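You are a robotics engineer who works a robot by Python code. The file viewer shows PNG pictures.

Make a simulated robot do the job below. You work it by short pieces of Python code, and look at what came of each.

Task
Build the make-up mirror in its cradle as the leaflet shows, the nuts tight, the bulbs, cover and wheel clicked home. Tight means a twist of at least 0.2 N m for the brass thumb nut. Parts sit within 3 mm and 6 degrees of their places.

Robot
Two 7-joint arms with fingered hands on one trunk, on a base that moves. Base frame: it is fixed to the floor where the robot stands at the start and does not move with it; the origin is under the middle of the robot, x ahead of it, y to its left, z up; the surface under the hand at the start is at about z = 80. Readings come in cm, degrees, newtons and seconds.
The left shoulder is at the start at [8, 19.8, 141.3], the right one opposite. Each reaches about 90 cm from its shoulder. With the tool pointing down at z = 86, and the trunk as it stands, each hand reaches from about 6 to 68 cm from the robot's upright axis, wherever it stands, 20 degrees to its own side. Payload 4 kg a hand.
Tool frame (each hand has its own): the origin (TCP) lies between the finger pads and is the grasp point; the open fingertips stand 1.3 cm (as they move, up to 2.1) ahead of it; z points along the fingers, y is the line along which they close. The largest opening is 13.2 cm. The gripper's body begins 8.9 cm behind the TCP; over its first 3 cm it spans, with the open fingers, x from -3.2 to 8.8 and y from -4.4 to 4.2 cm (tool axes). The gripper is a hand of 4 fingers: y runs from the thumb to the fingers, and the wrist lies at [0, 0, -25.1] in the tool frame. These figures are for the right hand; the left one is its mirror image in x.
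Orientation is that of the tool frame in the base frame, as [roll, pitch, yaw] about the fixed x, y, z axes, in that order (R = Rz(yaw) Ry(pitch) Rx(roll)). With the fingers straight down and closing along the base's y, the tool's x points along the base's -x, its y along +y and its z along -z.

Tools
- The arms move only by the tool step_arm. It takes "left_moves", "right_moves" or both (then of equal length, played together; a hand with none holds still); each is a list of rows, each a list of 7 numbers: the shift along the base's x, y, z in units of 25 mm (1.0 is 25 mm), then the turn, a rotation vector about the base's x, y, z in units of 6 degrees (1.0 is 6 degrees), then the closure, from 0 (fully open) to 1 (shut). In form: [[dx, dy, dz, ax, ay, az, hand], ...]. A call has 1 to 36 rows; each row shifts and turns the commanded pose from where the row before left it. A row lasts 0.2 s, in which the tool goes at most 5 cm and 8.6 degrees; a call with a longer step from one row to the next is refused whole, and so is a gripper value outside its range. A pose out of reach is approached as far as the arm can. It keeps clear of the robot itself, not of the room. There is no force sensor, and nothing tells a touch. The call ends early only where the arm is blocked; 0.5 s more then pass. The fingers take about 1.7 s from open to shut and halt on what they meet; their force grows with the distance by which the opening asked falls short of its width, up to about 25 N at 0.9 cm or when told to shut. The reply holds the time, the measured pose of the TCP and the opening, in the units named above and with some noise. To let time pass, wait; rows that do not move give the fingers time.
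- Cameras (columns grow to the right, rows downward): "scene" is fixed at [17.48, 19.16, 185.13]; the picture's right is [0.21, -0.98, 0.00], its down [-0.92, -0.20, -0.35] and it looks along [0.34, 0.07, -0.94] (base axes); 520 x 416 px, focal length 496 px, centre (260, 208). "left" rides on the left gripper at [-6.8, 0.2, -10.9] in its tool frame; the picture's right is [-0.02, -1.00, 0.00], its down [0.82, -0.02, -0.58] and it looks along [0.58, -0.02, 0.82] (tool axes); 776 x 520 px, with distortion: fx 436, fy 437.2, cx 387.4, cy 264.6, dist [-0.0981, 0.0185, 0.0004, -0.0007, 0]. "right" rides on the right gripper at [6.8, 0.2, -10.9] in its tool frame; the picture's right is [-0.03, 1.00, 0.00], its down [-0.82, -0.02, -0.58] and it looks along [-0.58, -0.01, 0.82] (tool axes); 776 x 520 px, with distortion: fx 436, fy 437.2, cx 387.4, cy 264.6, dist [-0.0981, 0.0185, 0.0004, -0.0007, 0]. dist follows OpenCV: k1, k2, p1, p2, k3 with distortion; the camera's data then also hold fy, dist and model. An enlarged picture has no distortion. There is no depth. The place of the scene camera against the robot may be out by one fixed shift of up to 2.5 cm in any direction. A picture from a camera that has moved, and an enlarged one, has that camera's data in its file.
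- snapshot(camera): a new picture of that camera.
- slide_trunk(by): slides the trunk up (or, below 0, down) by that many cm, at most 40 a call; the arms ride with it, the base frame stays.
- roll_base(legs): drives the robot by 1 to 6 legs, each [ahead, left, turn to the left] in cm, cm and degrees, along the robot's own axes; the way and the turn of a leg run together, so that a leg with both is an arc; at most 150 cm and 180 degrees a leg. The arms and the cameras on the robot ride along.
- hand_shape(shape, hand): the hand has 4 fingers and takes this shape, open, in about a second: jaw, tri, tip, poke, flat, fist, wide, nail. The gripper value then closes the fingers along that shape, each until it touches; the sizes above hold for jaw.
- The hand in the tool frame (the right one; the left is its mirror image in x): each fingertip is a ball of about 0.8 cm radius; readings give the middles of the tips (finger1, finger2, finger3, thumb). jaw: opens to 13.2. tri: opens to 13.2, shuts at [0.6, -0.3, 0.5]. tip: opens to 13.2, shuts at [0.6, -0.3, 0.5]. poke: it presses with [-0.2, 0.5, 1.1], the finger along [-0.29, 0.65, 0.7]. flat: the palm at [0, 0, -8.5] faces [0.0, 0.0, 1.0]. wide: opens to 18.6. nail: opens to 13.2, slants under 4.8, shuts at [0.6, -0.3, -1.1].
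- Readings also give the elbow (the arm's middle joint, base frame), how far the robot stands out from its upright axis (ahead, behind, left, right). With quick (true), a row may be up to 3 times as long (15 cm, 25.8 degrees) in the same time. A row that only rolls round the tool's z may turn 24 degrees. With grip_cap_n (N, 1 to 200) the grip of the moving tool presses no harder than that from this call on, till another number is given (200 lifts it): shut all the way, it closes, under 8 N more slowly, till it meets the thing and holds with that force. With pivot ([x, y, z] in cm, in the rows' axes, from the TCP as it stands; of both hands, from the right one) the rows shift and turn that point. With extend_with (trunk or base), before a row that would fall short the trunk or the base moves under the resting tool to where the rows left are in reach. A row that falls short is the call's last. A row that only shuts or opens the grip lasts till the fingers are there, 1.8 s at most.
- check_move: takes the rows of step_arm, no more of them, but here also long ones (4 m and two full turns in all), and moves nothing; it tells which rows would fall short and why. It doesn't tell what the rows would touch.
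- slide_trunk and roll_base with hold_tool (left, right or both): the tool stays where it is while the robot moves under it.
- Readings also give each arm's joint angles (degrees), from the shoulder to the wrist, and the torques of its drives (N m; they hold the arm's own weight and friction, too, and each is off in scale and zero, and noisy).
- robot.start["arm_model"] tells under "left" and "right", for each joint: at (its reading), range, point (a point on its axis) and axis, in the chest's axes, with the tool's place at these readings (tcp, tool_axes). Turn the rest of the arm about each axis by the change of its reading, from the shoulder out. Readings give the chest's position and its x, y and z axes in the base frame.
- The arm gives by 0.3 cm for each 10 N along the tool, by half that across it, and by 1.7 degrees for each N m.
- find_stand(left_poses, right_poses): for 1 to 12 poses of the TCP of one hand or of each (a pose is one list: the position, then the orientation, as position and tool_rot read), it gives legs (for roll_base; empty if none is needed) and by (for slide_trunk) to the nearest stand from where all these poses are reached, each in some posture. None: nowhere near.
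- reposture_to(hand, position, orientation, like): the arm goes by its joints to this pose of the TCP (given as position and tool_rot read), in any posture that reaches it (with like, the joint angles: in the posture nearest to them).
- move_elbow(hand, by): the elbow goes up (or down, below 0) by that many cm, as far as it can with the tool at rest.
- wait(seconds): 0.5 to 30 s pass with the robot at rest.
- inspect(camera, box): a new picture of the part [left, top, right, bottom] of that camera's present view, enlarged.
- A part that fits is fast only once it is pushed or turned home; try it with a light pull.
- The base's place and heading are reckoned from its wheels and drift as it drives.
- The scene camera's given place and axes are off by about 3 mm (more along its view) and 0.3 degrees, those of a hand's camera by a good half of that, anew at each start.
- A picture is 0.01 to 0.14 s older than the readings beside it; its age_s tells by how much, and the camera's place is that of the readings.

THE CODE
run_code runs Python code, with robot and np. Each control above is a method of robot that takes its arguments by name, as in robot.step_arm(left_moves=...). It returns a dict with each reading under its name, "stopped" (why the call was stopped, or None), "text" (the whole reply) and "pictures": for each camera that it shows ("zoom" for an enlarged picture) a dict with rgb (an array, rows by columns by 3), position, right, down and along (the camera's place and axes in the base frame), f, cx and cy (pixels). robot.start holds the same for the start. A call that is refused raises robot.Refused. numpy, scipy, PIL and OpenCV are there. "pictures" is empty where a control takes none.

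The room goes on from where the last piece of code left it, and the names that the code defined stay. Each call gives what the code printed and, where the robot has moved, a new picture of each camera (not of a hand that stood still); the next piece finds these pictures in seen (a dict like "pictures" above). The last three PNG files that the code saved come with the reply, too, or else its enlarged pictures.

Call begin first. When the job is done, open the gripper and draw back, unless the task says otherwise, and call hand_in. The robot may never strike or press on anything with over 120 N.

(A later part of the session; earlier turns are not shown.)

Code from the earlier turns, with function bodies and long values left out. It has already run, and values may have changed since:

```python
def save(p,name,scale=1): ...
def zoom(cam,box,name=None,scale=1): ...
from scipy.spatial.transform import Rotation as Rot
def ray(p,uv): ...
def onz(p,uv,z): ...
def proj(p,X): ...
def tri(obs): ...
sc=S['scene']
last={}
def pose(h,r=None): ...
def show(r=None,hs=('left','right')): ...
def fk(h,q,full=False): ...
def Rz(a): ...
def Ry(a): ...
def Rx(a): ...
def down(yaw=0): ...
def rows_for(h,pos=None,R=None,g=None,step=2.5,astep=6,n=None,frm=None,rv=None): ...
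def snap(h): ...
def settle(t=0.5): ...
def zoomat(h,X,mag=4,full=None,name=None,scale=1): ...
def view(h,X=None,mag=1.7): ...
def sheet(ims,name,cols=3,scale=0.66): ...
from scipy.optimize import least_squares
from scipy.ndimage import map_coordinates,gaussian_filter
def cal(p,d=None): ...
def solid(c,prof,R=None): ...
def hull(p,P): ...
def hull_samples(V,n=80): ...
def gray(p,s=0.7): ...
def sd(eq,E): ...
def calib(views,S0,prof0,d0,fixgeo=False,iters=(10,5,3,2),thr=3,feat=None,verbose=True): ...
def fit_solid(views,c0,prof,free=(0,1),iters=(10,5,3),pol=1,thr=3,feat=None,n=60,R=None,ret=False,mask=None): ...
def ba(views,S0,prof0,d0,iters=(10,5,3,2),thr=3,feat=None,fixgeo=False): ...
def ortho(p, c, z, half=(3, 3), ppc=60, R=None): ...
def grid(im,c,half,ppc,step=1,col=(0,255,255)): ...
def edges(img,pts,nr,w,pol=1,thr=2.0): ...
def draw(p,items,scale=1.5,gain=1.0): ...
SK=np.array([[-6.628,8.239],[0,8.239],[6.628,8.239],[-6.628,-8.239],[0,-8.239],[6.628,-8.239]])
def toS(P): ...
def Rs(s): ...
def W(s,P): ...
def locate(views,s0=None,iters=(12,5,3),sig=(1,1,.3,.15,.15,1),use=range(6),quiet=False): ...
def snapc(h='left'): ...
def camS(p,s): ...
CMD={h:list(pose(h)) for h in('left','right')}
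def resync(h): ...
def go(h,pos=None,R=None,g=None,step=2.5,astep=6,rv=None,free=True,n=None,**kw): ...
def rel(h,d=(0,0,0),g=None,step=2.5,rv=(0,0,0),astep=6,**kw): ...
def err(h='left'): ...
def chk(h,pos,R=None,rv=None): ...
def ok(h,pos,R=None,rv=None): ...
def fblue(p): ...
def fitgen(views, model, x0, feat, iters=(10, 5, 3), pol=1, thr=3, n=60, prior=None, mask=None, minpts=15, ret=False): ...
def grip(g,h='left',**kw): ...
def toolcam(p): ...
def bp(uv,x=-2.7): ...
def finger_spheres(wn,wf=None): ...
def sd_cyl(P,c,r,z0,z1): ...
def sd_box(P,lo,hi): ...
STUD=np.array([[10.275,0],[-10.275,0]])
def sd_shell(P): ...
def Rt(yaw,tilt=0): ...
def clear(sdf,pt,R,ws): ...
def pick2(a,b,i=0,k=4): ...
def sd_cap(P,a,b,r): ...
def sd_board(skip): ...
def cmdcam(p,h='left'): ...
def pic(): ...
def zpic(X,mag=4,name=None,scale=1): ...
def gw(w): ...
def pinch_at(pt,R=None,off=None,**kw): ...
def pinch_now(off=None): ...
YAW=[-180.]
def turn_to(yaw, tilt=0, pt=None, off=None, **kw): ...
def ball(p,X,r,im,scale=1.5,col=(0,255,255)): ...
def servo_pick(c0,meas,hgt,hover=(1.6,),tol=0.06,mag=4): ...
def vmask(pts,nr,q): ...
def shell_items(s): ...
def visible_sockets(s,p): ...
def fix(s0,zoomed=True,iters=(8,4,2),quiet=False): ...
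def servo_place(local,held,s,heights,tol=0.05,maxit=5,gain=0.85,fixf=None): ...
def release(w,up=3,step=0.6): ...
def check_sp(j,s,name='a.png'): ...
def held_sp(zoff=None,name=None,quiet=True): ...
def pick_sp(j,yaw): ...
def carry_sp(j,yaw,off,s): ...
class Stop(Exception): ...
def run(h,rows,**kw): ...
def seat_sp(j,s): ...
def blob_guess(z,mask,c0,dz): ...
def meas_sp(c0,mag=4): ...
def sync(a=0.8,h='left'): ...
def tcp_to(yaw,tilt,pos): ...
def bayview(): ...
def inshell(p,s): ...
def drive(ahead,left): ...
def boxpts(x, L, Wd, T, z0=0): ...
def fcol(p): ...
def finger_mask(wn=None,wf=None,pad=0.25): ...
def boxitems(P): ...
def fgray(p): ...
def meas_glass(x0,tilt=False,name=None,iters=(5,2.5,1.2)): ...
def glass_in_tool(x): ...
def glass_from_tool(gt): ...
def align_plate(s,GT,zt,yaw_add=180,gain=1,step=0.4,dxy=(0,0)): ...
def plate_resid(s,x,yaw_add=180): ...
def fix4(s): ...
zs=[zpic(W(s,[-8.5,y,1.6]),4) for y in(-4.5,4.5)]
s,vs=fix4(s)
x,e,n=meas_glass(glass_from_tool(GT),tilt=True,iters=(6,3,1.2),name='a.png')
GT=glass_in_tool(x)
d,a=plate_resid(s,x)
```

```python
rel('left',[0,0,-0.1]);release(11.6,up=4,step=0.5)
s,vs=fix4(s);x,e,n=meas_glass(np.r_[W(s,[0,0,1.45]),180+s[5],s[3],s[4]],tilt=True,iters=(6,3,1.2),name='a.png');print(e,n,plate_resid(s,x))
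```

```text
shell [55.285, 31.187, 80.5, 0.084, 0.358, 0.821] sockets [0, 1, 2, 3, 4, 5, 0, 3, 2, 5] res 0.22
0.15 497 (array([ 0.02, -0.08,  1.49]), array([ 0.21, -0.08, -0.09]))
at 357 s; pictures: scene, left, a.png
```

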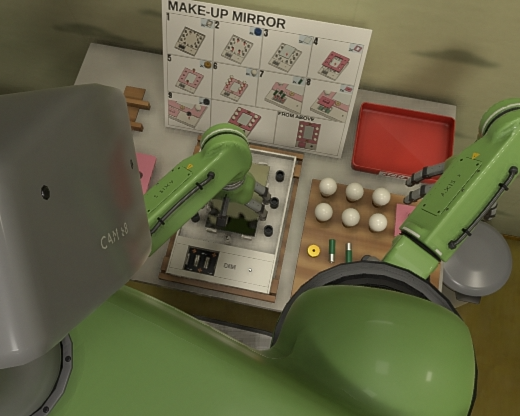

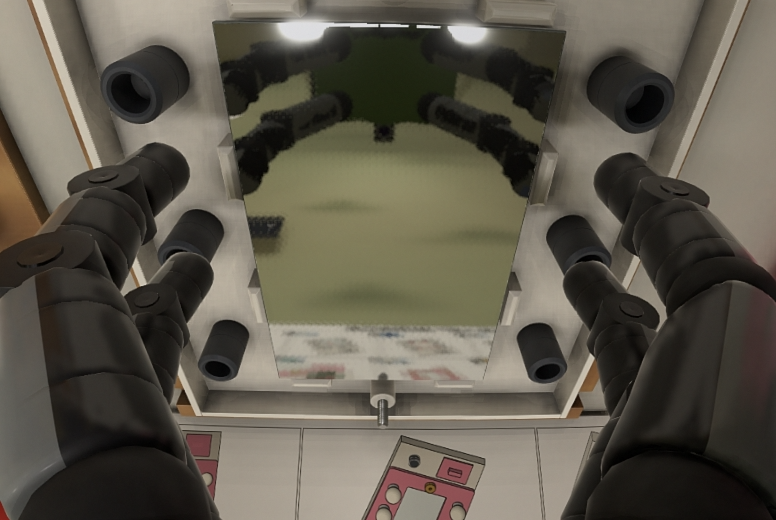

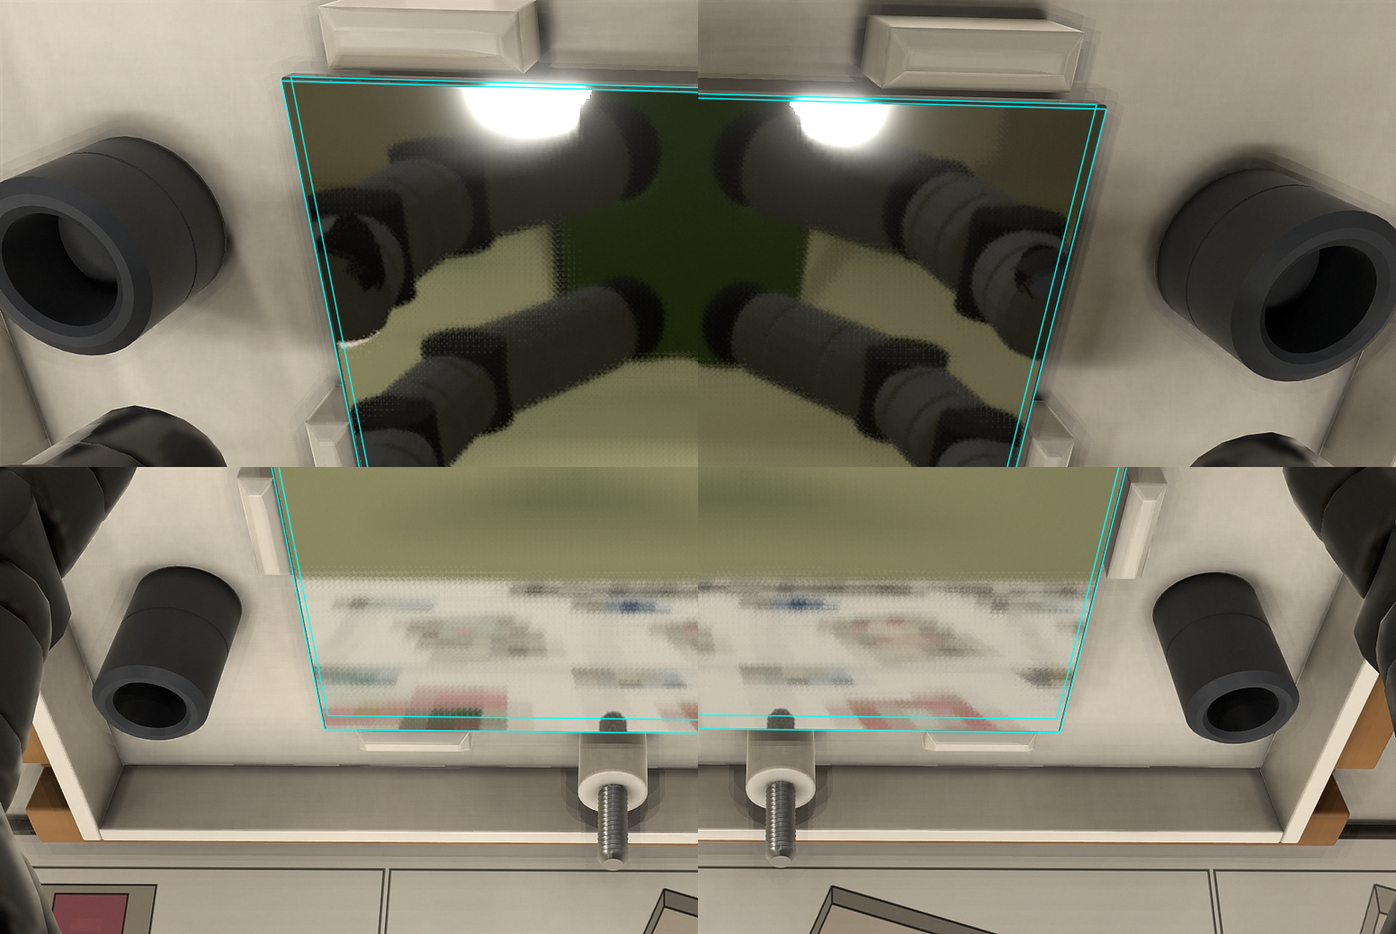

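```python
SH=np.array([55.42,31.28,80.58,0,0,0.55])
rel('left',[0,0,6]);grip(0);sync()
VF=[]
for yaw,pos in [(-180,[48,62,98]),(-90,[50,54,96]),(0,[56,63,98])]:
    tcp_to(yaw,0,pos);settle();sync();VF.append(pic());show(hs=['left'])
sheet(VF,'a.png',2,1)
```

```text
left [49.02, 52.23, 96.32] [-180.0, -0.5, 0.2] w 13.18 q [3.8, -47.4, 76.4, 81.5, 55.5, -142.0, -37.9]
right [57.54, -9.67, 97.26] [179.8, -0.1, 179.8] w 13.2 q [28.7, -13.9, 75.6, 45.0, 129.2, 135.8, 10.4]
t 361.5 stopped stopped in row 11 (left hand): the arm was blocked (arm near the robot's body); the commanded pose is now the measured one
Traceback (most recent call last):
  File "code28", line 26, in turn_to
    Ri=Rt(YAW[0]+d*i/k,tilt);r=pinch_at(p0+(pt-p0)*i/k,Ri,off,astep=8,**kw)
                               ~~~~~~~~^^^^^^^^^^^^^^^^^^^^^^^^^^^^^^^^^^^^
  File "code28", line 17, in pinch_at
    return go('left',np.array(pt,float)-R@(PINCH if off is None else off),R,**kw)
  File "code21", line 19, in go
    r=run(h,rows_for(h,pos,R,g,step,astep,rv=rv,frm=CMD[h],n=n),**kw)
  File "code37", line 15, in run
    resync('left');resync('right');show();raise Stop(r['stopped'])
                                          ^^^^^^^^^^^^^^^^^^^^^^^^
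Stop: stopped in row 11 (left hand): the arm was blocked (arm near the robot's body); the commanded pose is now the measured one
at 362 s; pictures: scene, left
```

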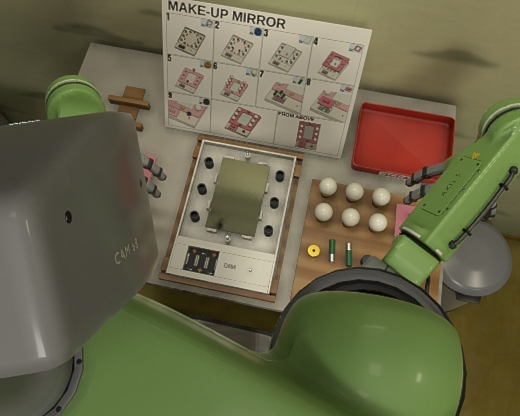

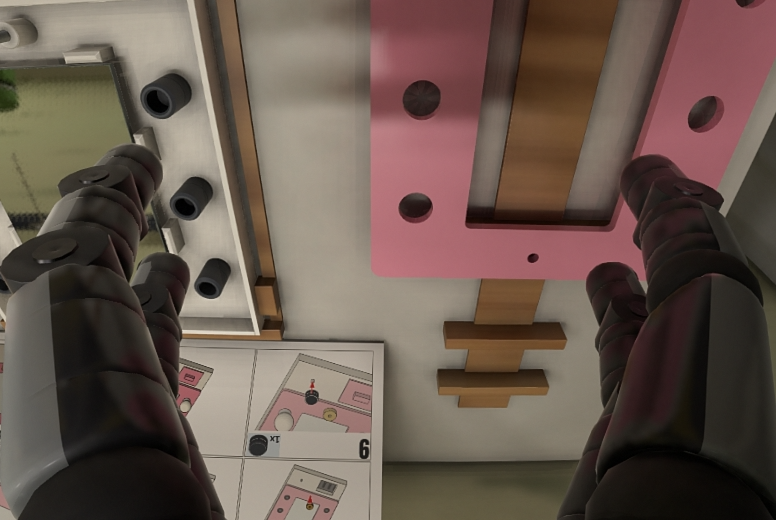

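```python
YAW[0]=-180
go('left',[58,54,96],Rt(-180))
drive(-9,0);show()
VF=[]
for yaw,pos in [(-180,[42,62,96]),(-90,[48,54,96]),(0,[54,63,98])]:
    tcp_to(yaw,0,pos);settle();sync();VF.append(pic());show(hs=['left'])
sheet(VF,'a.png',2,1)
```

```text
None [3.1, 30.43, -0.6] [3.41, 30.79, 138.99]
left [49.18, 54.06, 95.74] [179.9, -0.3, 0.2] w 13.18 q [5.6, -24.3, 71.5, 61.3, 52.9, -138.3, -42.5]
right [48.48, -9.57, 97.3] [179.8, -0.1, 179.8] w 13.2 q [28.7, -14.1, 75.4, 44.6, 130.1, 134.5, 11.3]
t 365.5 stopped None
left [41.96, 61.98, 96.01] [-179.9, 0.0, 0.1] w 13.18 q [20.6, -36.9, 73.5, 72.4, 54.0, -140.2, -56.1]
t 367.3 stopped None
left [47.85, 54.02, 96.12] [179.9, -0.2, 89.9] w 13.18 q [5.8, -34.8, 87.4, 49.0, 44.8, -126.8, 39.1]
t 371.3 stopped None
left [53.84, 63.07, 97.95] [-179.7, 0.2, 179.9] w 13.18 q [16.9, -11.9, 86.9, 22.8, 41.7, -120.8, 114.5]
t 374.8 stopped None
at 375 s; pictures: scene, right, left, a.png
```

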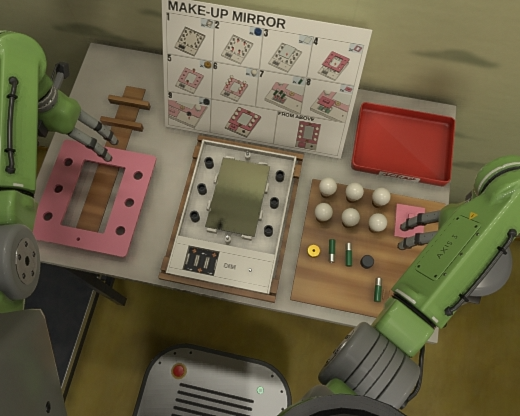

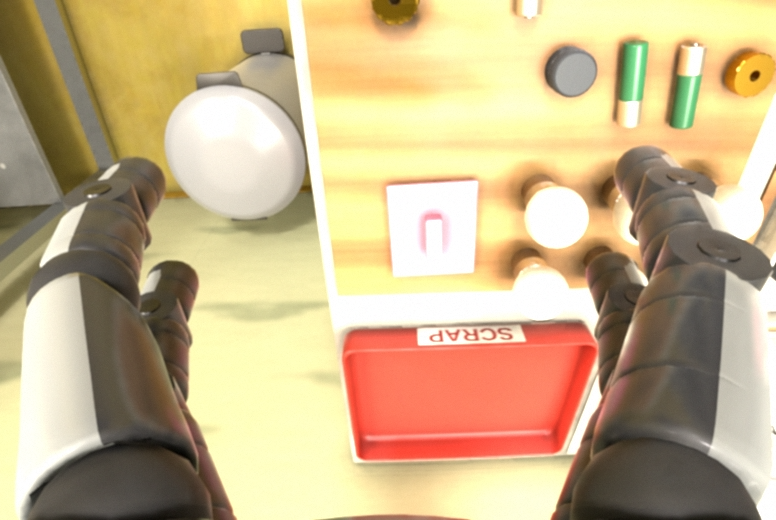

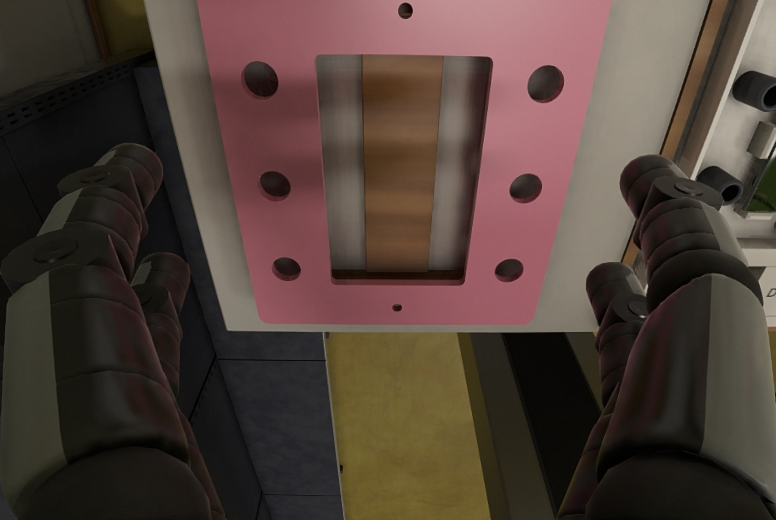

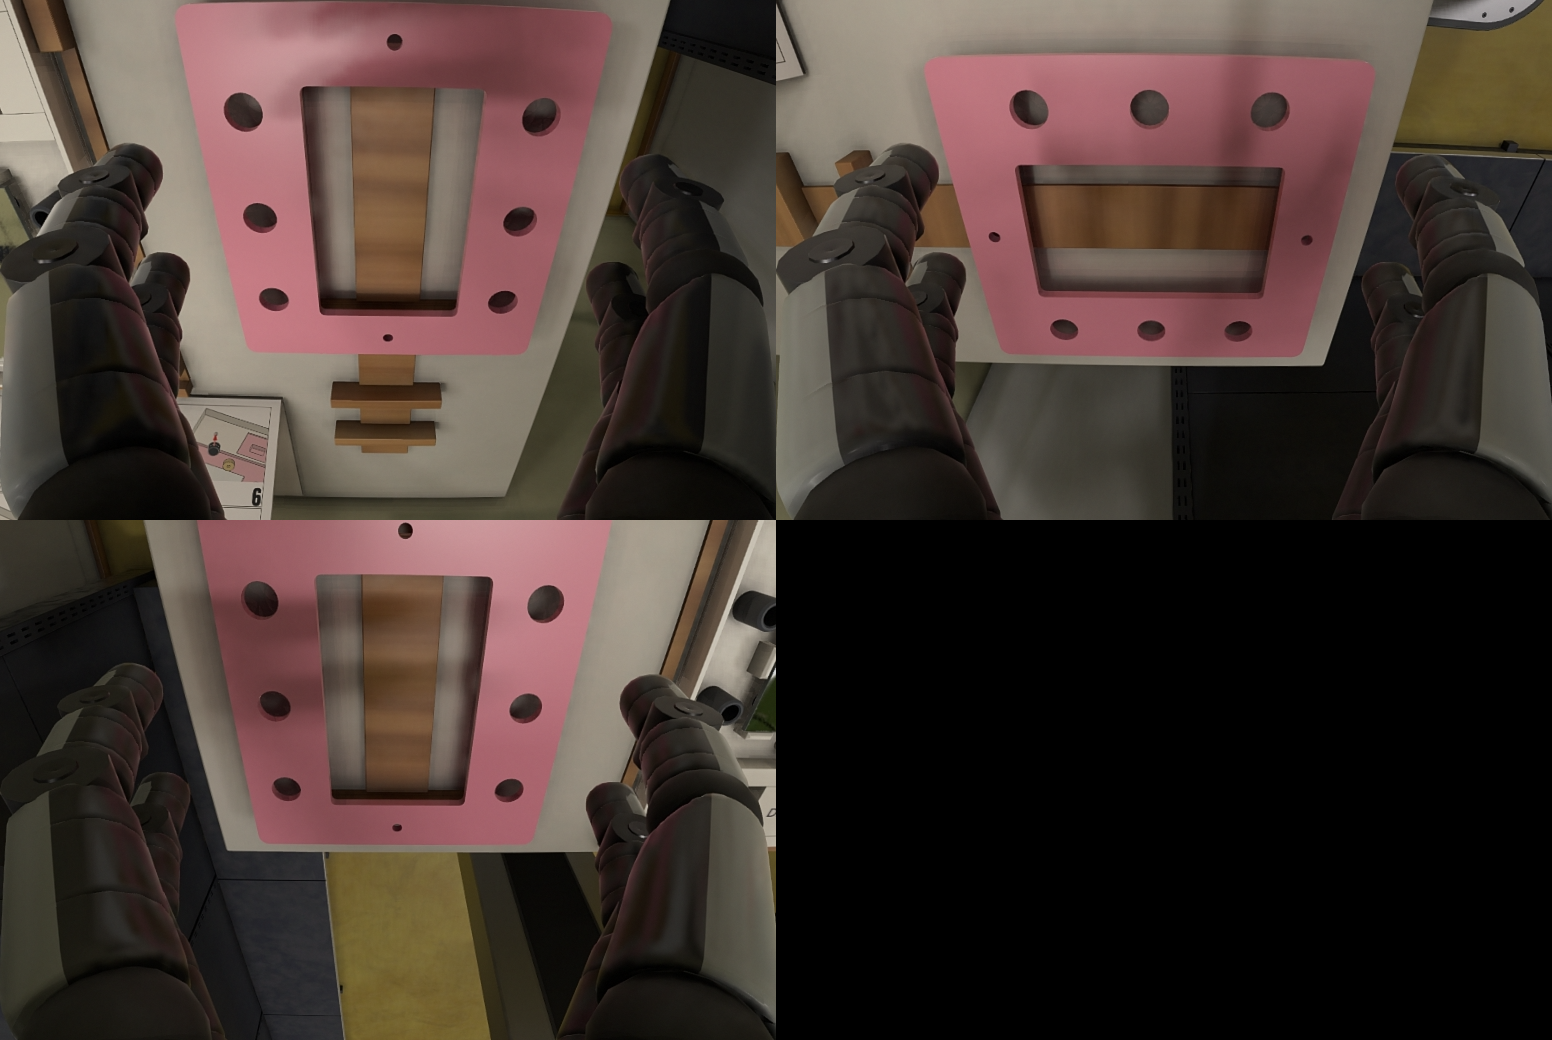

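```python
def fpink(p):
    a=gaussian_filter(p['rgb'].astype(float),(0.7,0.7,0));return 250*(a[...,0]-a[...,1]-0.6*np.maximum(a[...,1]-a[...,2],0)*1.5)/(a[...,0]+a[...,1]+25)
def frame_curves(g):
    L,Wd,l,w,rh,rs,T=g[:7]
    P=[];N=[];K=[]
    def line(a,b,n,k,m):
        for t in np.linspace(0,1,m): P.append(np.array(a)+(np.array(b)-np.array(a))*t);N.append(n);K.append(k)
    for sg in(1,-1):
        line((sg*L/2,-Wd/2+1.2),(sg*L/2,Wd/2-1.2),(sg,0),-1,60);line((-L/2+1.2,sg*Wd/2),(L/2-1.2,sg*Wd/2),(0,sg),-1,60)
        line((sg*l/2,-w/2+.8),(sg*l/2,w/2-.8),(-sg,0),-2,30);line((-l/2+.8,sg*w/2),(l/2-.8,sg*w/2),(0,-sg),-2,45)
    for j,c in enumerate(np.vstack([SK,STUD])):
        r=rh if j<6 else rs
        for t in np.linspace(0,2*np.pi,36 if j<6 else 18,endpoint=False): P.append(c+r*np.array([np.cos(t),np.sin(t)]));N.append((-np.cos(t),-np.sin(t)));K.append(j)
    return np.c_[np.array(P),np.zeros(len(P))],np.c_[np.array(N,float),np.zeros(len(P))],np.array(K)
def fit_frame(views,s0,g0,freeg=False,iters=(10,5,2.5),sig=(1,1,.5,1,1,2),thr=3,masked=True,name=None,kinds=None,perview=False):
    views=[cal(p) for p in views];imgs=[fpink(p) for p in views];s0=np.array(s0,float);x=np.r_[s0,g0];HC=np.vstack([SK,STUD])
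    if perview: x=np.r_[x,np.zeros(3*len(views))]
    for w in iters:
        s,g=x[:6],x[6:13];P,N,K=frame_curves(g);obs=[]
        for k,q in enumerate(views):
            sk=s.copy()
            if perview: sk[:3]+=x[13+3*k:16+3*k]
            c=(q['position']-sk[:3])@Rs(sk);bot=np.sum(N*(c-P),1)>0
            Pz=P.copy();Pz[bot,2]=-g[6];vis=np.ones(len(P),bool)
            top=Pz+(c-Pz)*(g[6]/(c[2]+g[6]))
            for j in range(8):
                m=bot&(K==j);vis[m]=np.linalg.norm(top[m,:2]-HC[j],axis=1)<(g[4] if j<6 else g[5])-0.03
                m=(~bot)&(K==j);b=Pz[m]-(c-Pz[m])*(g[6]/c[2]);vis[m]=np.linalg.norm(b[:,:2]-HC[j],axis=1)<(g[4] if j<6 else g[5])-0.03
            if kinds is not None: vis&=np.isin(K,kinds)
            X=W(sk,Pz);vis&=((X-q['position'])@q['along']>0.55*np.linalg.norm(X-q['position'],axis=1))
            idx=np.where(vis)[0]
            if len(idx)<2: continue
            uv=proj(q,X[idx]);Tn=np.cross(N[idx],[0,0,1.])
            t=proj(q,W(sk,Pz[idx]+0.01*Tn))-uv;t/=np.linalg.norm(t,axis=1)[:,None];nr=np.stack([t[:,1],-t[:,0]],1)
            nr*=np.sign(np.sum(nr*(proj(q,W(sk,Pz[idx]+0.01*N[idx]))-uv),1))[:,None]
            H,Wd=imgs[k].shape;m=(uv[:,0]>0)&(uv[:,0]<Wd)&(uv[:,1]>0)&(uv[:,1]<H)
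            idx,uv,nr=idx[m],uv[m],nr[m]
            if len(idx)<2: continue
            if masked and 'cmd' in q:
                m=finger_mask()(uv,nr,q);idx,uv,nr=idx[m],uv[m],nr[m]
            if len(idx)<2: continue
            E,okk,mm=edges(imgs[k],uv,nr,w*max(1,q['f']/(700 if 'cmd' in q else 2000)),-1,thr/max(1,q['f']/1400))
            if len(E)>1: obs.append((k,idx[okk],bot[idx[okk]],nr[okk],E))
        def raw(xx):
            s,g=xx[:6],xx[6:13];Pp=frame_curves(g)[0] if freeg else P;out=[]
            for k,idx,b,nr,E in obs:
                Pz=Pp[idx].copy();Pz[b,2]=-g[6];X=W(s,Pz)+(xx[13+3*k:16+3*k] if perview else 0)
                out.append(np.sum((proj(views[k],X)-E)*nr,1))
            return out
        def res(xx):
            out=[]
            for o,e in zip(obs,raw(xx)):
                f=max(0.4,w/6)*max(1,views[o[0]]['f']/1200);out.append(np.sign(e)*np.sqrt(np.log1p((e/f)**2))*0.6)
            out+=[(xx[:6]-s0)/np.array(sig),(xx[6:13]-g0)*(1 if freeg else 1e4),xx[13:]/0.1]
            return np.concatenate(out)
        x=least_squares(res,x,x_scale=0.1,max_nfev=15).x
    e=np.concatenate(raw(x))
    return x[:6],x[6:13],round(float(np.median(np.abs(e))),2),len(e)
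def frame_items(s,g):
    P,N,K=frame_curves(g);it=[('poly',W(s,P[K==j]),1) for j in range(8)]
    for a,b in((g[0],g[1]),(g[2],g[3])): it.append(('poly',W(s,[[a/2*u,b/2*v,0] for u,v in [(1,t) for t in np.linspace(-1,1,9)]+[(t,1) for t in np.linspace(1,-1,9)]+[(-1,t) for t in np.linspace(1,-1,9)]+[(t,-1) for t in np.linspace(-1,1,9)]]),1))
    return it
h1=tri([(VF[0],(394,42)),(VF[1],(531,240)),(VF[2],(397,308))])[0];h2=tri([(VF[0],(388,338)),(VF[1],(218,237)),(VF[2],(405,11))])[0];print(h1,h2)
print(onz(VF[0],(178,20),h1[2]),onz(VF[0],(301,88),h1[2]),onz(VF[0],(458,317),h1[2]),onz(VF[0],(520,354),h1[2]))
FR=np.r_[(h1+h2)/2,0,0,np.degrees(np.arctan2(*(h2-h1)[1::-1]))]
FR,FG,e,n=fit_frame(VF,FR,np.array([24,22.4,15.8,9.8,1.08,.38,.6]),freeg=True,iters=(10,6,3,2),masked=False,perview=True);print(FR,FG,e,n)
save(draw(VF[0],frame_items(FR,FG),1.5),'a.png')
```

```text
[38.36 62.06 83.03] [58.85 62.3  83.07]
[37.38 51.32 83.03] [40.73 57.28 83.03] [56.66 67.47 83.03] [60.52 72.94 83.03]
[48.62 62.18 83.13 -0.11 -0.08  0.63] [24.   21.99 15.9  10.04  1.01  0.25  0.87] 0.29 1517
at 375 s; pictures: a.png
```

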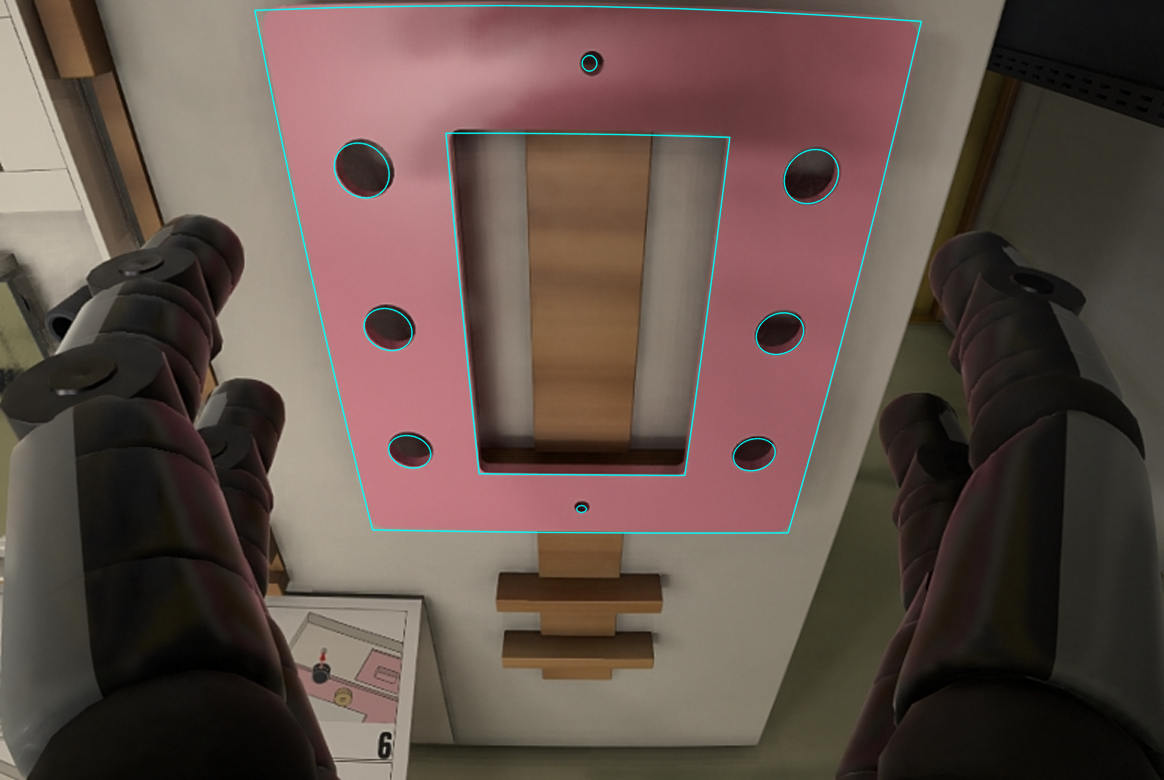

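```python
FG=np.array([24,22,16,10,1.08,.38,.6]);FR[2]=83.05;FR[3:5]=0
grip(gw(8.0))
tcp_to(FR[5],0,W(FR,[0,8,3.5]));settle();print(err());sync();show(hs=['left'])
zs=[zpic(W(FR,[6.63,8.24,0]),4),zpic(W(FR,[-6.63,8.24,0]),5),zpic(W(FR,[-8,5,0]),5),zpic(W(FR,[6.8,4.5,0]),4)]
sheet([draw(z,frame_items(FR,FG),1,1.2) for z in zs],'a.png',2,1)
```

```text
(array([ 0.22, -0.07,  0.07]), array([0.1 , 0.2 , 0.07]))
left [48.75, 70.11, 86.62] [179.9, -0.2, -179.3] w 8.13 q [27.8, -13.1, 71.2, 27.1, 32.1, -103.0, 95.4]
t 378.9 stopped None
at 379 s; pictures: scene, left, a.png
```

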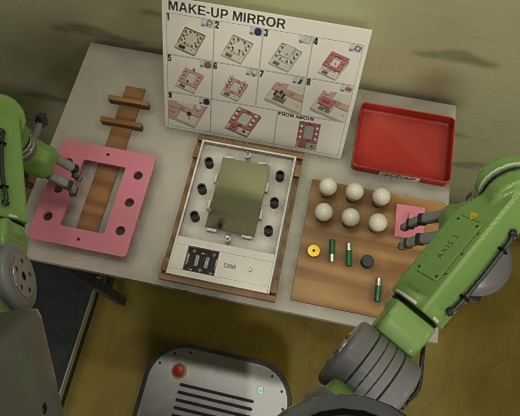

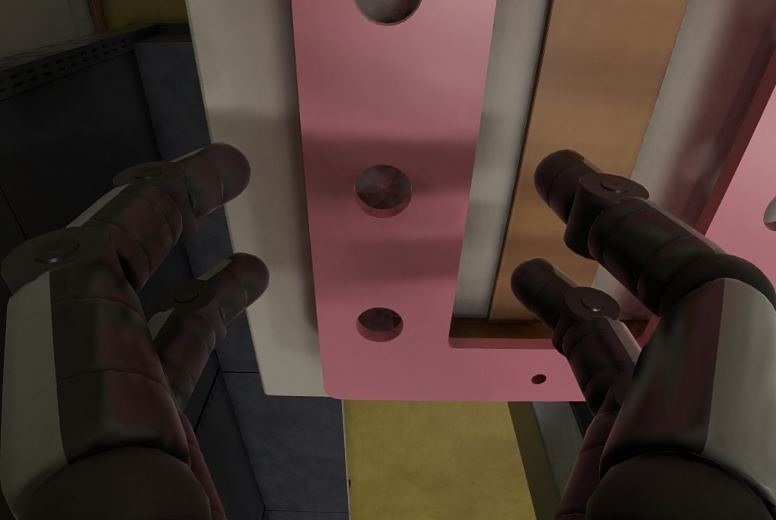

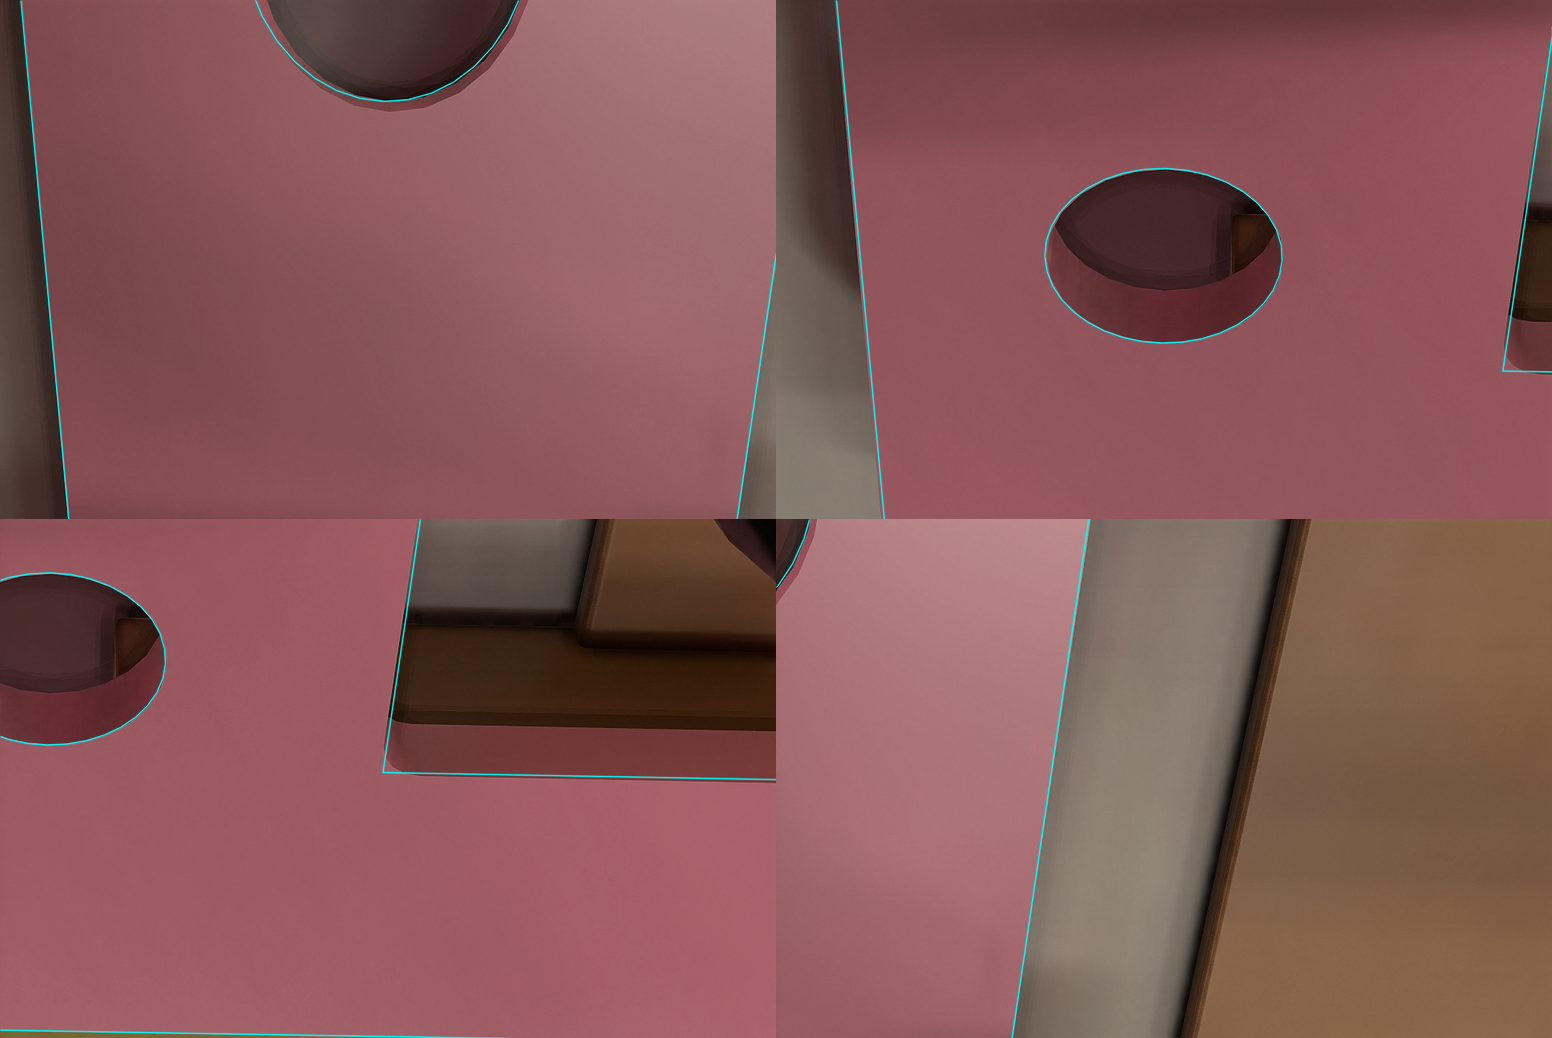

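```python
fpink0=fpink
def fpink(p):
    a=gaussian_filter(p['rgb'].astype(float),(0.7,0.7,0));return np.log(a[...,0]+10)*40+np.log((a[...,0]+10)/(a[...,1]+10))*110+np.log((a[...,2]+10)/(a[...,1]+10))*40
def frame_views(F):
    return [zpic(W(F,c),m) for c,m in [([4.5,8.0,0],2),([-1,8.0,0],3),([-7,8.24,0],3),([-9.5,3,0],3)]]
vs=frame_views(FR)
F1,g1,e,n=fit_frame(vs,FR,np.array([24,22,16,10,1.08,.38,.65]),freeg=True,iters=(4,2,1.2),sig=(1,1,.05,.2,.2,1));print(F1,g1,e,n)
FG=np.array([24,22,16,10,1.08,.38,.65])
F1,g1,e,n=fit_frame(vs,FR,FG,iters=(4,2,1.2),sig=(1,1,.5,.5,.5,1));print(F1,g1,e,n)
FOFF=np.array([0,-0.05,0.5])
pinch_at(W(F1,[0,8,-0.3]),Rt(F1[5]),off=FOFF,step=0.6);settle()
vs=frame_views(F1);F2,g1,e,n=fit_frame(vs,F1,FG,iters=(5,2,1.2),sig=(1,1,.5,.5,.5,1));print(F2,e,n,(pinch_now(FOFF)-F2[:3])@Rs(F2),err())
sheet([draw(z,frame_items(F2,FG),1,1.2) for z in vs],'a.png',2,0.8)
```

```text
[48.54 62.15 83.05 -0.04 -0.11  0.5 ] [23.97 22.1  16.06 10.07  1.08  0.38  0.77] 0.21 339
[48.57 62.2  83.09 -0.03 -0.24  0.5 ] [24.   22.   16.   10.    1.08  0.38  0.65] 0.2 241
[48.58 62.2  83.1  -0.11  0.02  0.38] 0.2 207 [-0.02  8.   -0.3 ] (array([ 0.05, -0.07,  0.01]), array([-0. , -0. ,  0.3]))
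at 381 s; pictures: scene, left, a.png
```

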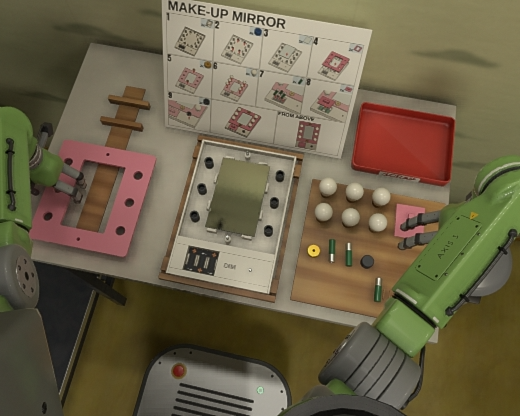

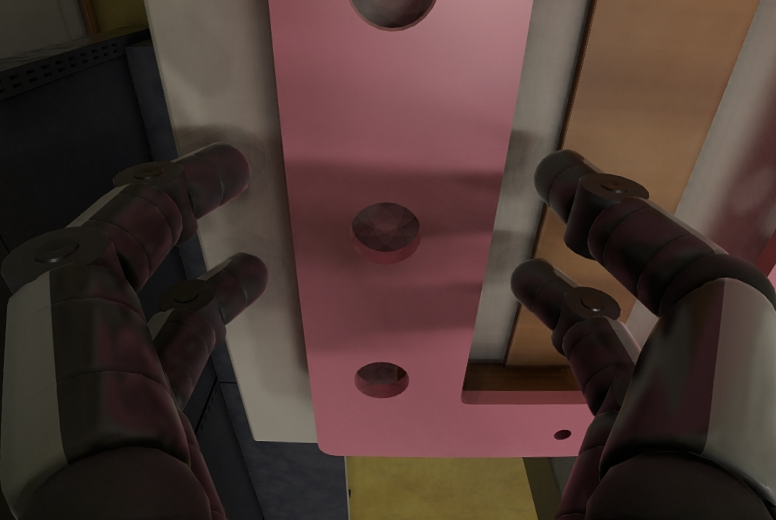

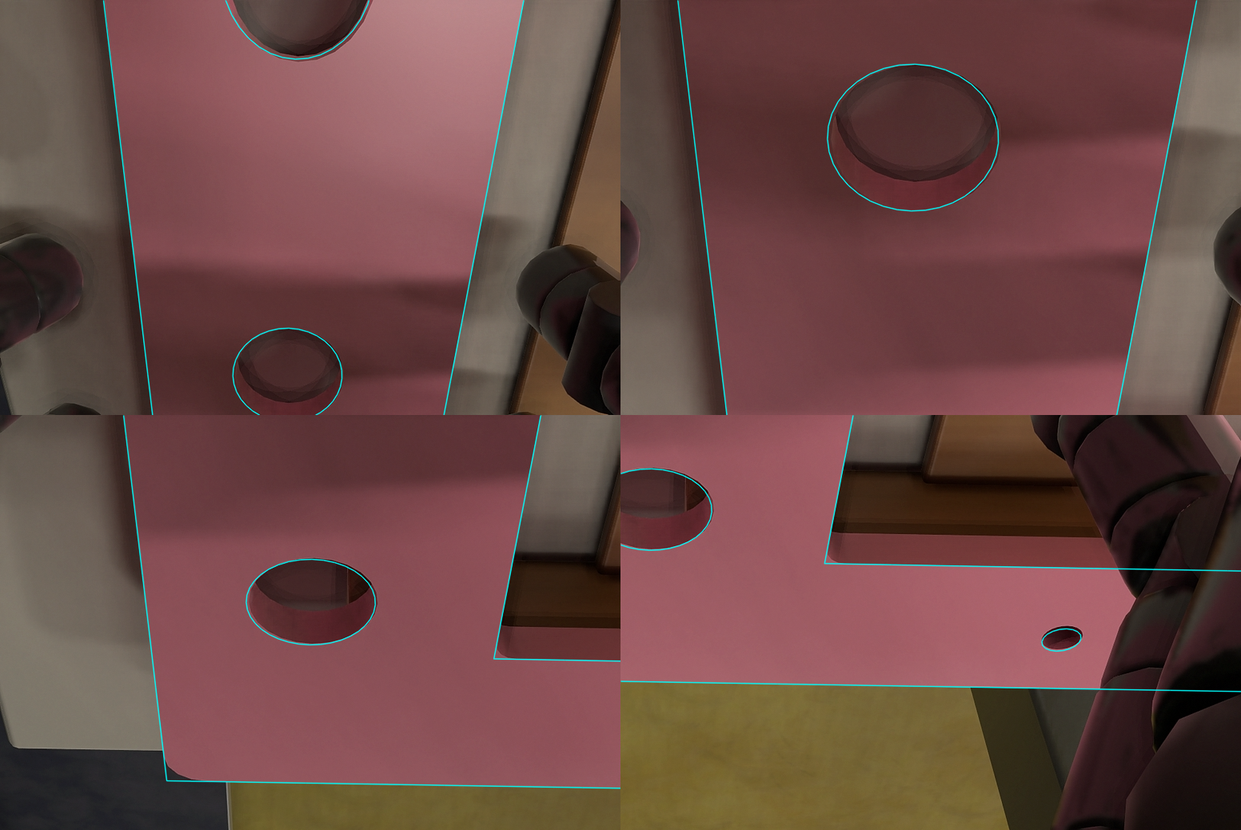

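```python
def scz(X,mag=4):
    u,v=proj(SC,X);w=520/mag;h=416/mag
    l=np.clip(u-w/2,0,520-w);t=np.clip(v-h/2,0,416-h)
    z=zoom('scene',[round(l),round(t),round(l+w),round(t+h)]);z['position']=z['position']+SCOFF;z['caled']=True;return z
SCOFF=np.array([-1.2,-1.7,0.]);SC=dict(sc);SC['position']=sc['position']+SCOFF
zsh=scz([55.4,31.3,81],3)
grip(gw(6.6));grip(1.0,grip_cap_n=200);settle(0.7);print(last['left_grip_width'],last['left_fingertips'])
rel('left',[0,0,2.0],step=0.3);settle();print(last['left_grip_width'],last['left_fingertips'],err())
F3=F2+[0,0,2,0,0,0]
vs=frame_views(F3);F3,g1,e,n=fit_frame(vs,F3,FG,iters=(12,6,3,1.5),sig=(1,1,1,5,2,1));print(F3,e,n,(pinch_now(FOFF)-F3[:3])@Rs(F3))
sheet([draw(z,frame_items(F3,FG),1,1.2) for z in vs],'a.png',2,0.8)
```

```text
5.38 [[-1.77, 3.57, 0.5], [1.81, 3.49, 0.46], [1.8, -3.59, 0.51], [-1.84, -3.46, 0.5]]
5.38 [[-1.77, 3.57, 0.5], [1.81, 3.49, 0.46], [1.8, -3.59, 0.51], [-1.84, -3.46, 0.5]] (array([-0.03,  0.08, -0.08]), array([0.1, 0. , 0.3]))
[48.64 62.23 85.1   0.19  0.01  0.58] 0.28 197 [-0.06  7.96 -0.35]
at 386 s; pictures: scene, left, a.png
```

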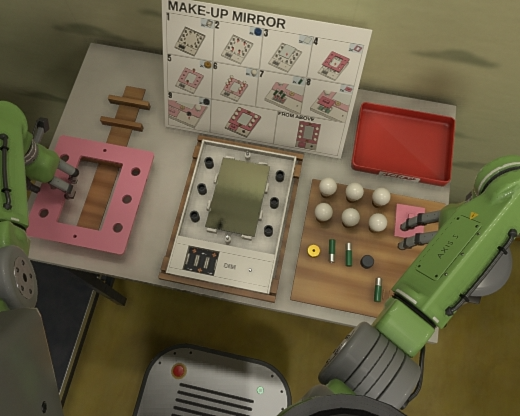

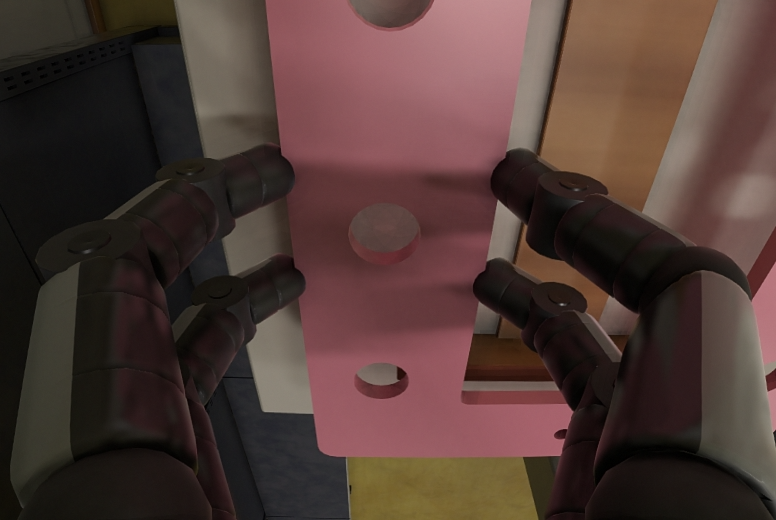

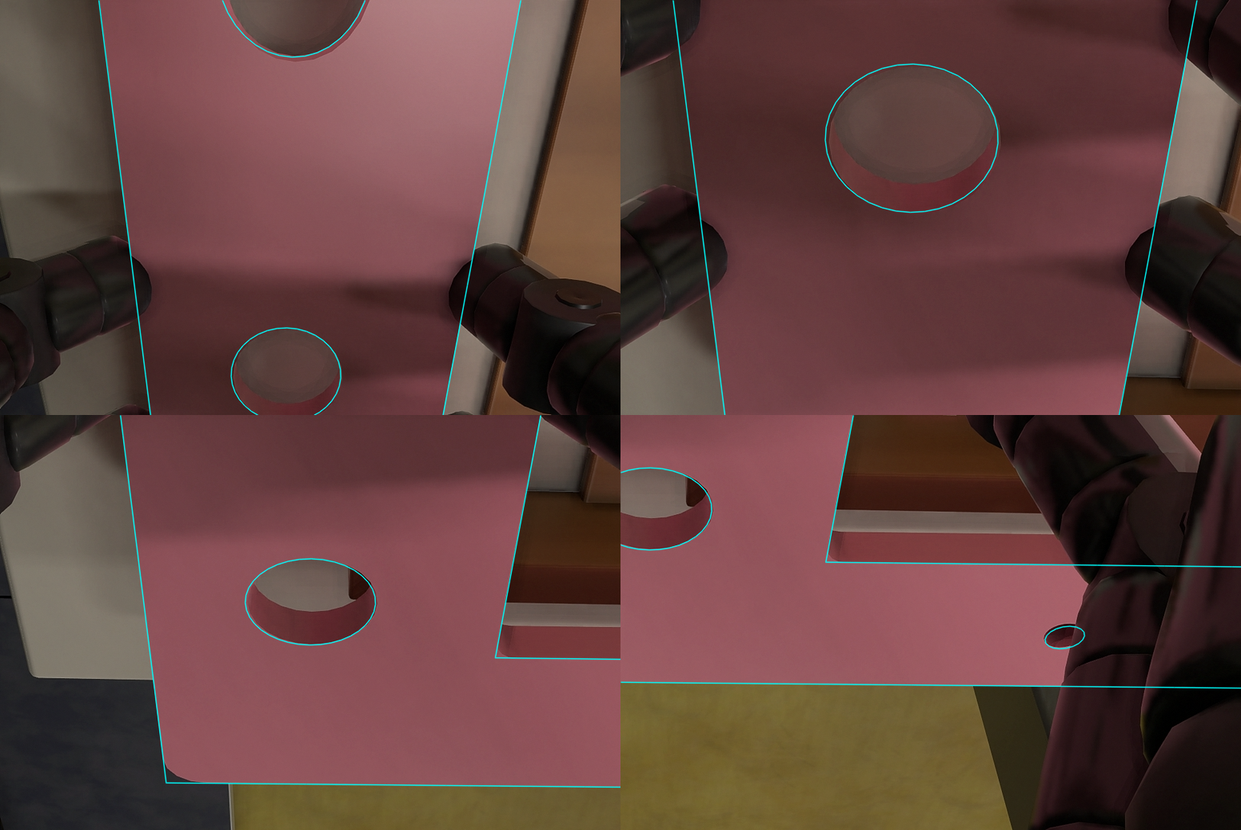

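```python
def frame_in_tool(F):
    P,R=CMD['left'];return (F[:3]-P)@R,R.T@Rs(F)
def frame_from_tool(ft):
    P,R=CMD['left'];return np.r_[P+R@ft[0],Rot.from_matrix(R@ft[1]).as_euler('xyz',degrees=True)]
FT=frame_in_tool(F3)
zs=[scz(W(SH,[*SK[j],1]),6) for j in range(6)]
SS=locate([zsh],SH,iters=(20,10,5,2),sig=(2,2,2,.3,.3,1))
SS=locate(zs,SS,iters=(2,1),sig=(2,2,2,.3,.3,1))
save(draw(zsh,shell_items(SS),2,1.0),'a.png')
rel('left',[0,0,2.0],step=0.6)
P,R=CMD['left'];Rn=Rs(SH)@FT[1].T
go('left',W(SH,[0,0,6.3])-Rn@FT[0],Rn,step=1.2);settle();print(err());show(hs=['left'])
```

```text
shell [55.37, 30.865, 81.124, -0.007, -0.246, 0.44] sockets [0, 1, 2, 3, 4, 5] res 0.19
shell [55.332, 30.837, 81.16, -0.101, -0.13, 0.413] sockets [0, 1, 0, 1, 2, 1, 2, 3, 4, 3, 4, 5, 4, 5] res 0.09
(array([ 0.1 , -0.22, -0.1 ]), array([-0.11, -0.19, -0.07]))
left [55.39, 39.08, 86.93] [-179.7, 0.2, -179.6] w 5.38 q [-14.1, -3.9, 69.8, 17.0, 30.8, -99.3, 135.2]
t 394.3 stopped None
at 394 s; pictures: scene, left, a.png
```

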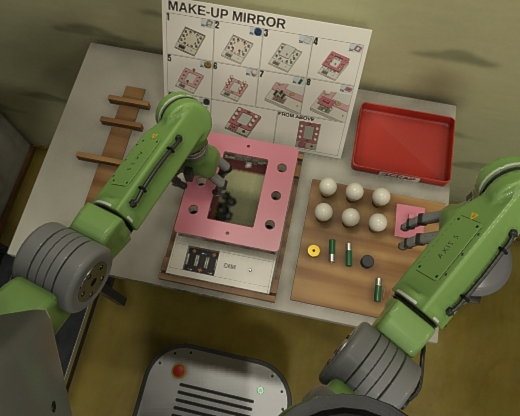

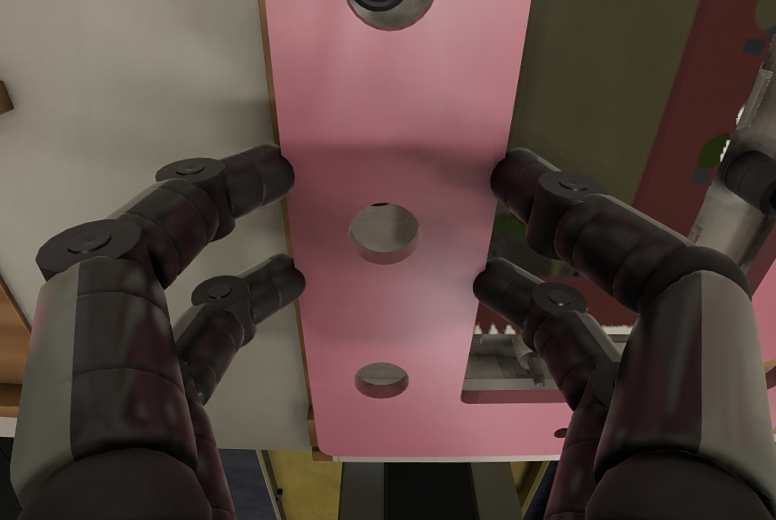

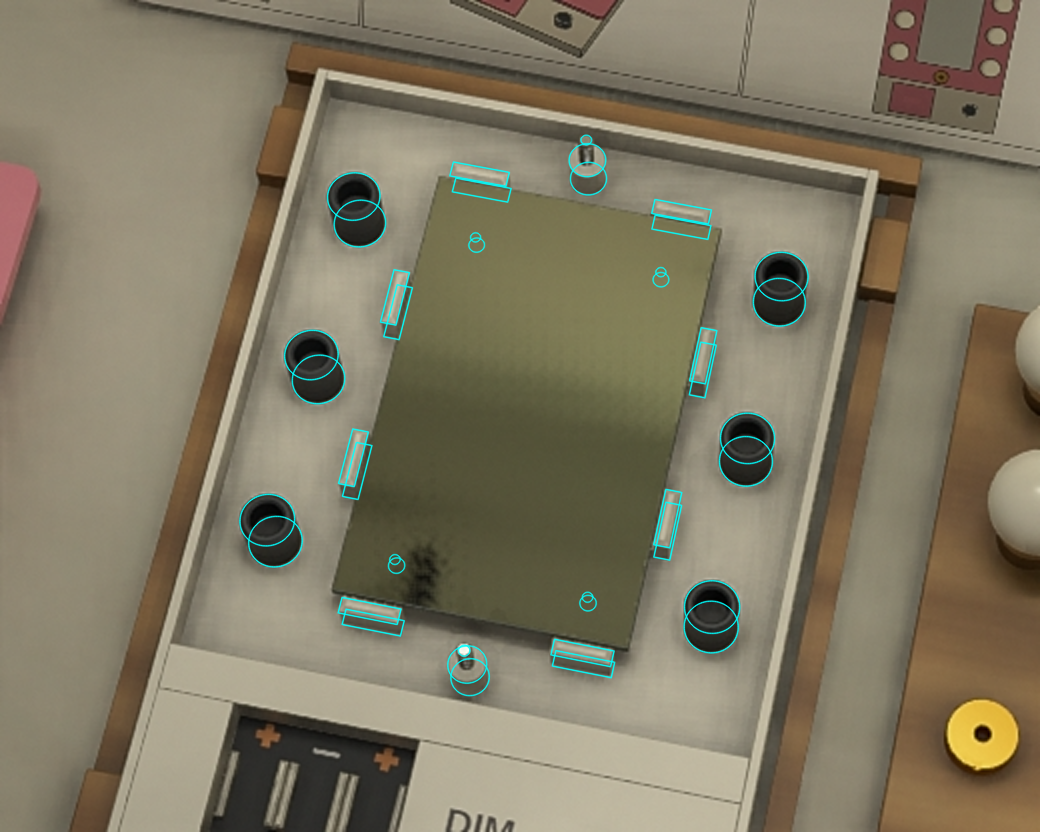

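```python
sync();P,R=CMD['left'];Rn=Rs(SH)@FT[1].T
go('left',W(SH,[0,0,4.5])-Rn@FT[0],Rn,step=0.5);settle();print(err())
def compose(s,loc):
    return np.r_[W(s,loc[:3]),Rot.from_matrix(Rs(s)@Rs(loc)).as_euler('xyz',degrees=True)]
def relpose(s,F):
    return np.r_[(F[:3]-s[:3])@Rs(s),Rot.from_matrix(Rs(s).T@Rs(F)).as_euler('xyz',degrees=True)]
def scene_frame(loc,name=None,zsig=0.1):
    F0=compose(SS,loc)
    vs=[scz(W(F0,c),5) for c in([6,-4,0],[-6,-4,0],[-7,5,0])]
    F,g,e,n=fit_frame(vs,F0,FG,iters=(12,6,3,1.5),sig=(1,1,zsig,.3,.3,1),masked=False,thr=4)
    if name: sheet([draw(z,frame_items(F,FG)+[('poly',W(SS,solid([*c,0],[(.3,3.2)])),1,(255,255,0)) for c in STUD],1.5,1.2) for z in vs[:2]],name,2,1)
    return relpose(SS,F),e,n
vs=frame_views(frame_from_tool(FT));F3,g1,e,n=fit_frame(vs,frame_from_tool(FT),FG,iters=(6,3,1.5),sig=(1,1,1,2,2,1));FT=frame_in_tool(F3)
lh=relpose(SH,F3);print('hand',lh,e,n)
ls,e,n=scene_frame(lh,'a.png');print('scene',ls,e,n)
sheet([draw(z,shell_items(SH),1,1.4) for z in vs],'b.png',2,0.8)
```

```text
(array([ 0.03, -0.02,  0.21]), array([-0.11, -0.19, -0.07]))
hand [ 0.02  0.    4.49  0.16 -0.08 -0.01] 0.24 189
scene [-0.46 -0.    5.01 -0.18 -0.61 -0.29] 0.34 450
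at 396 s; pictures: scene, left, a.png, b.png
```

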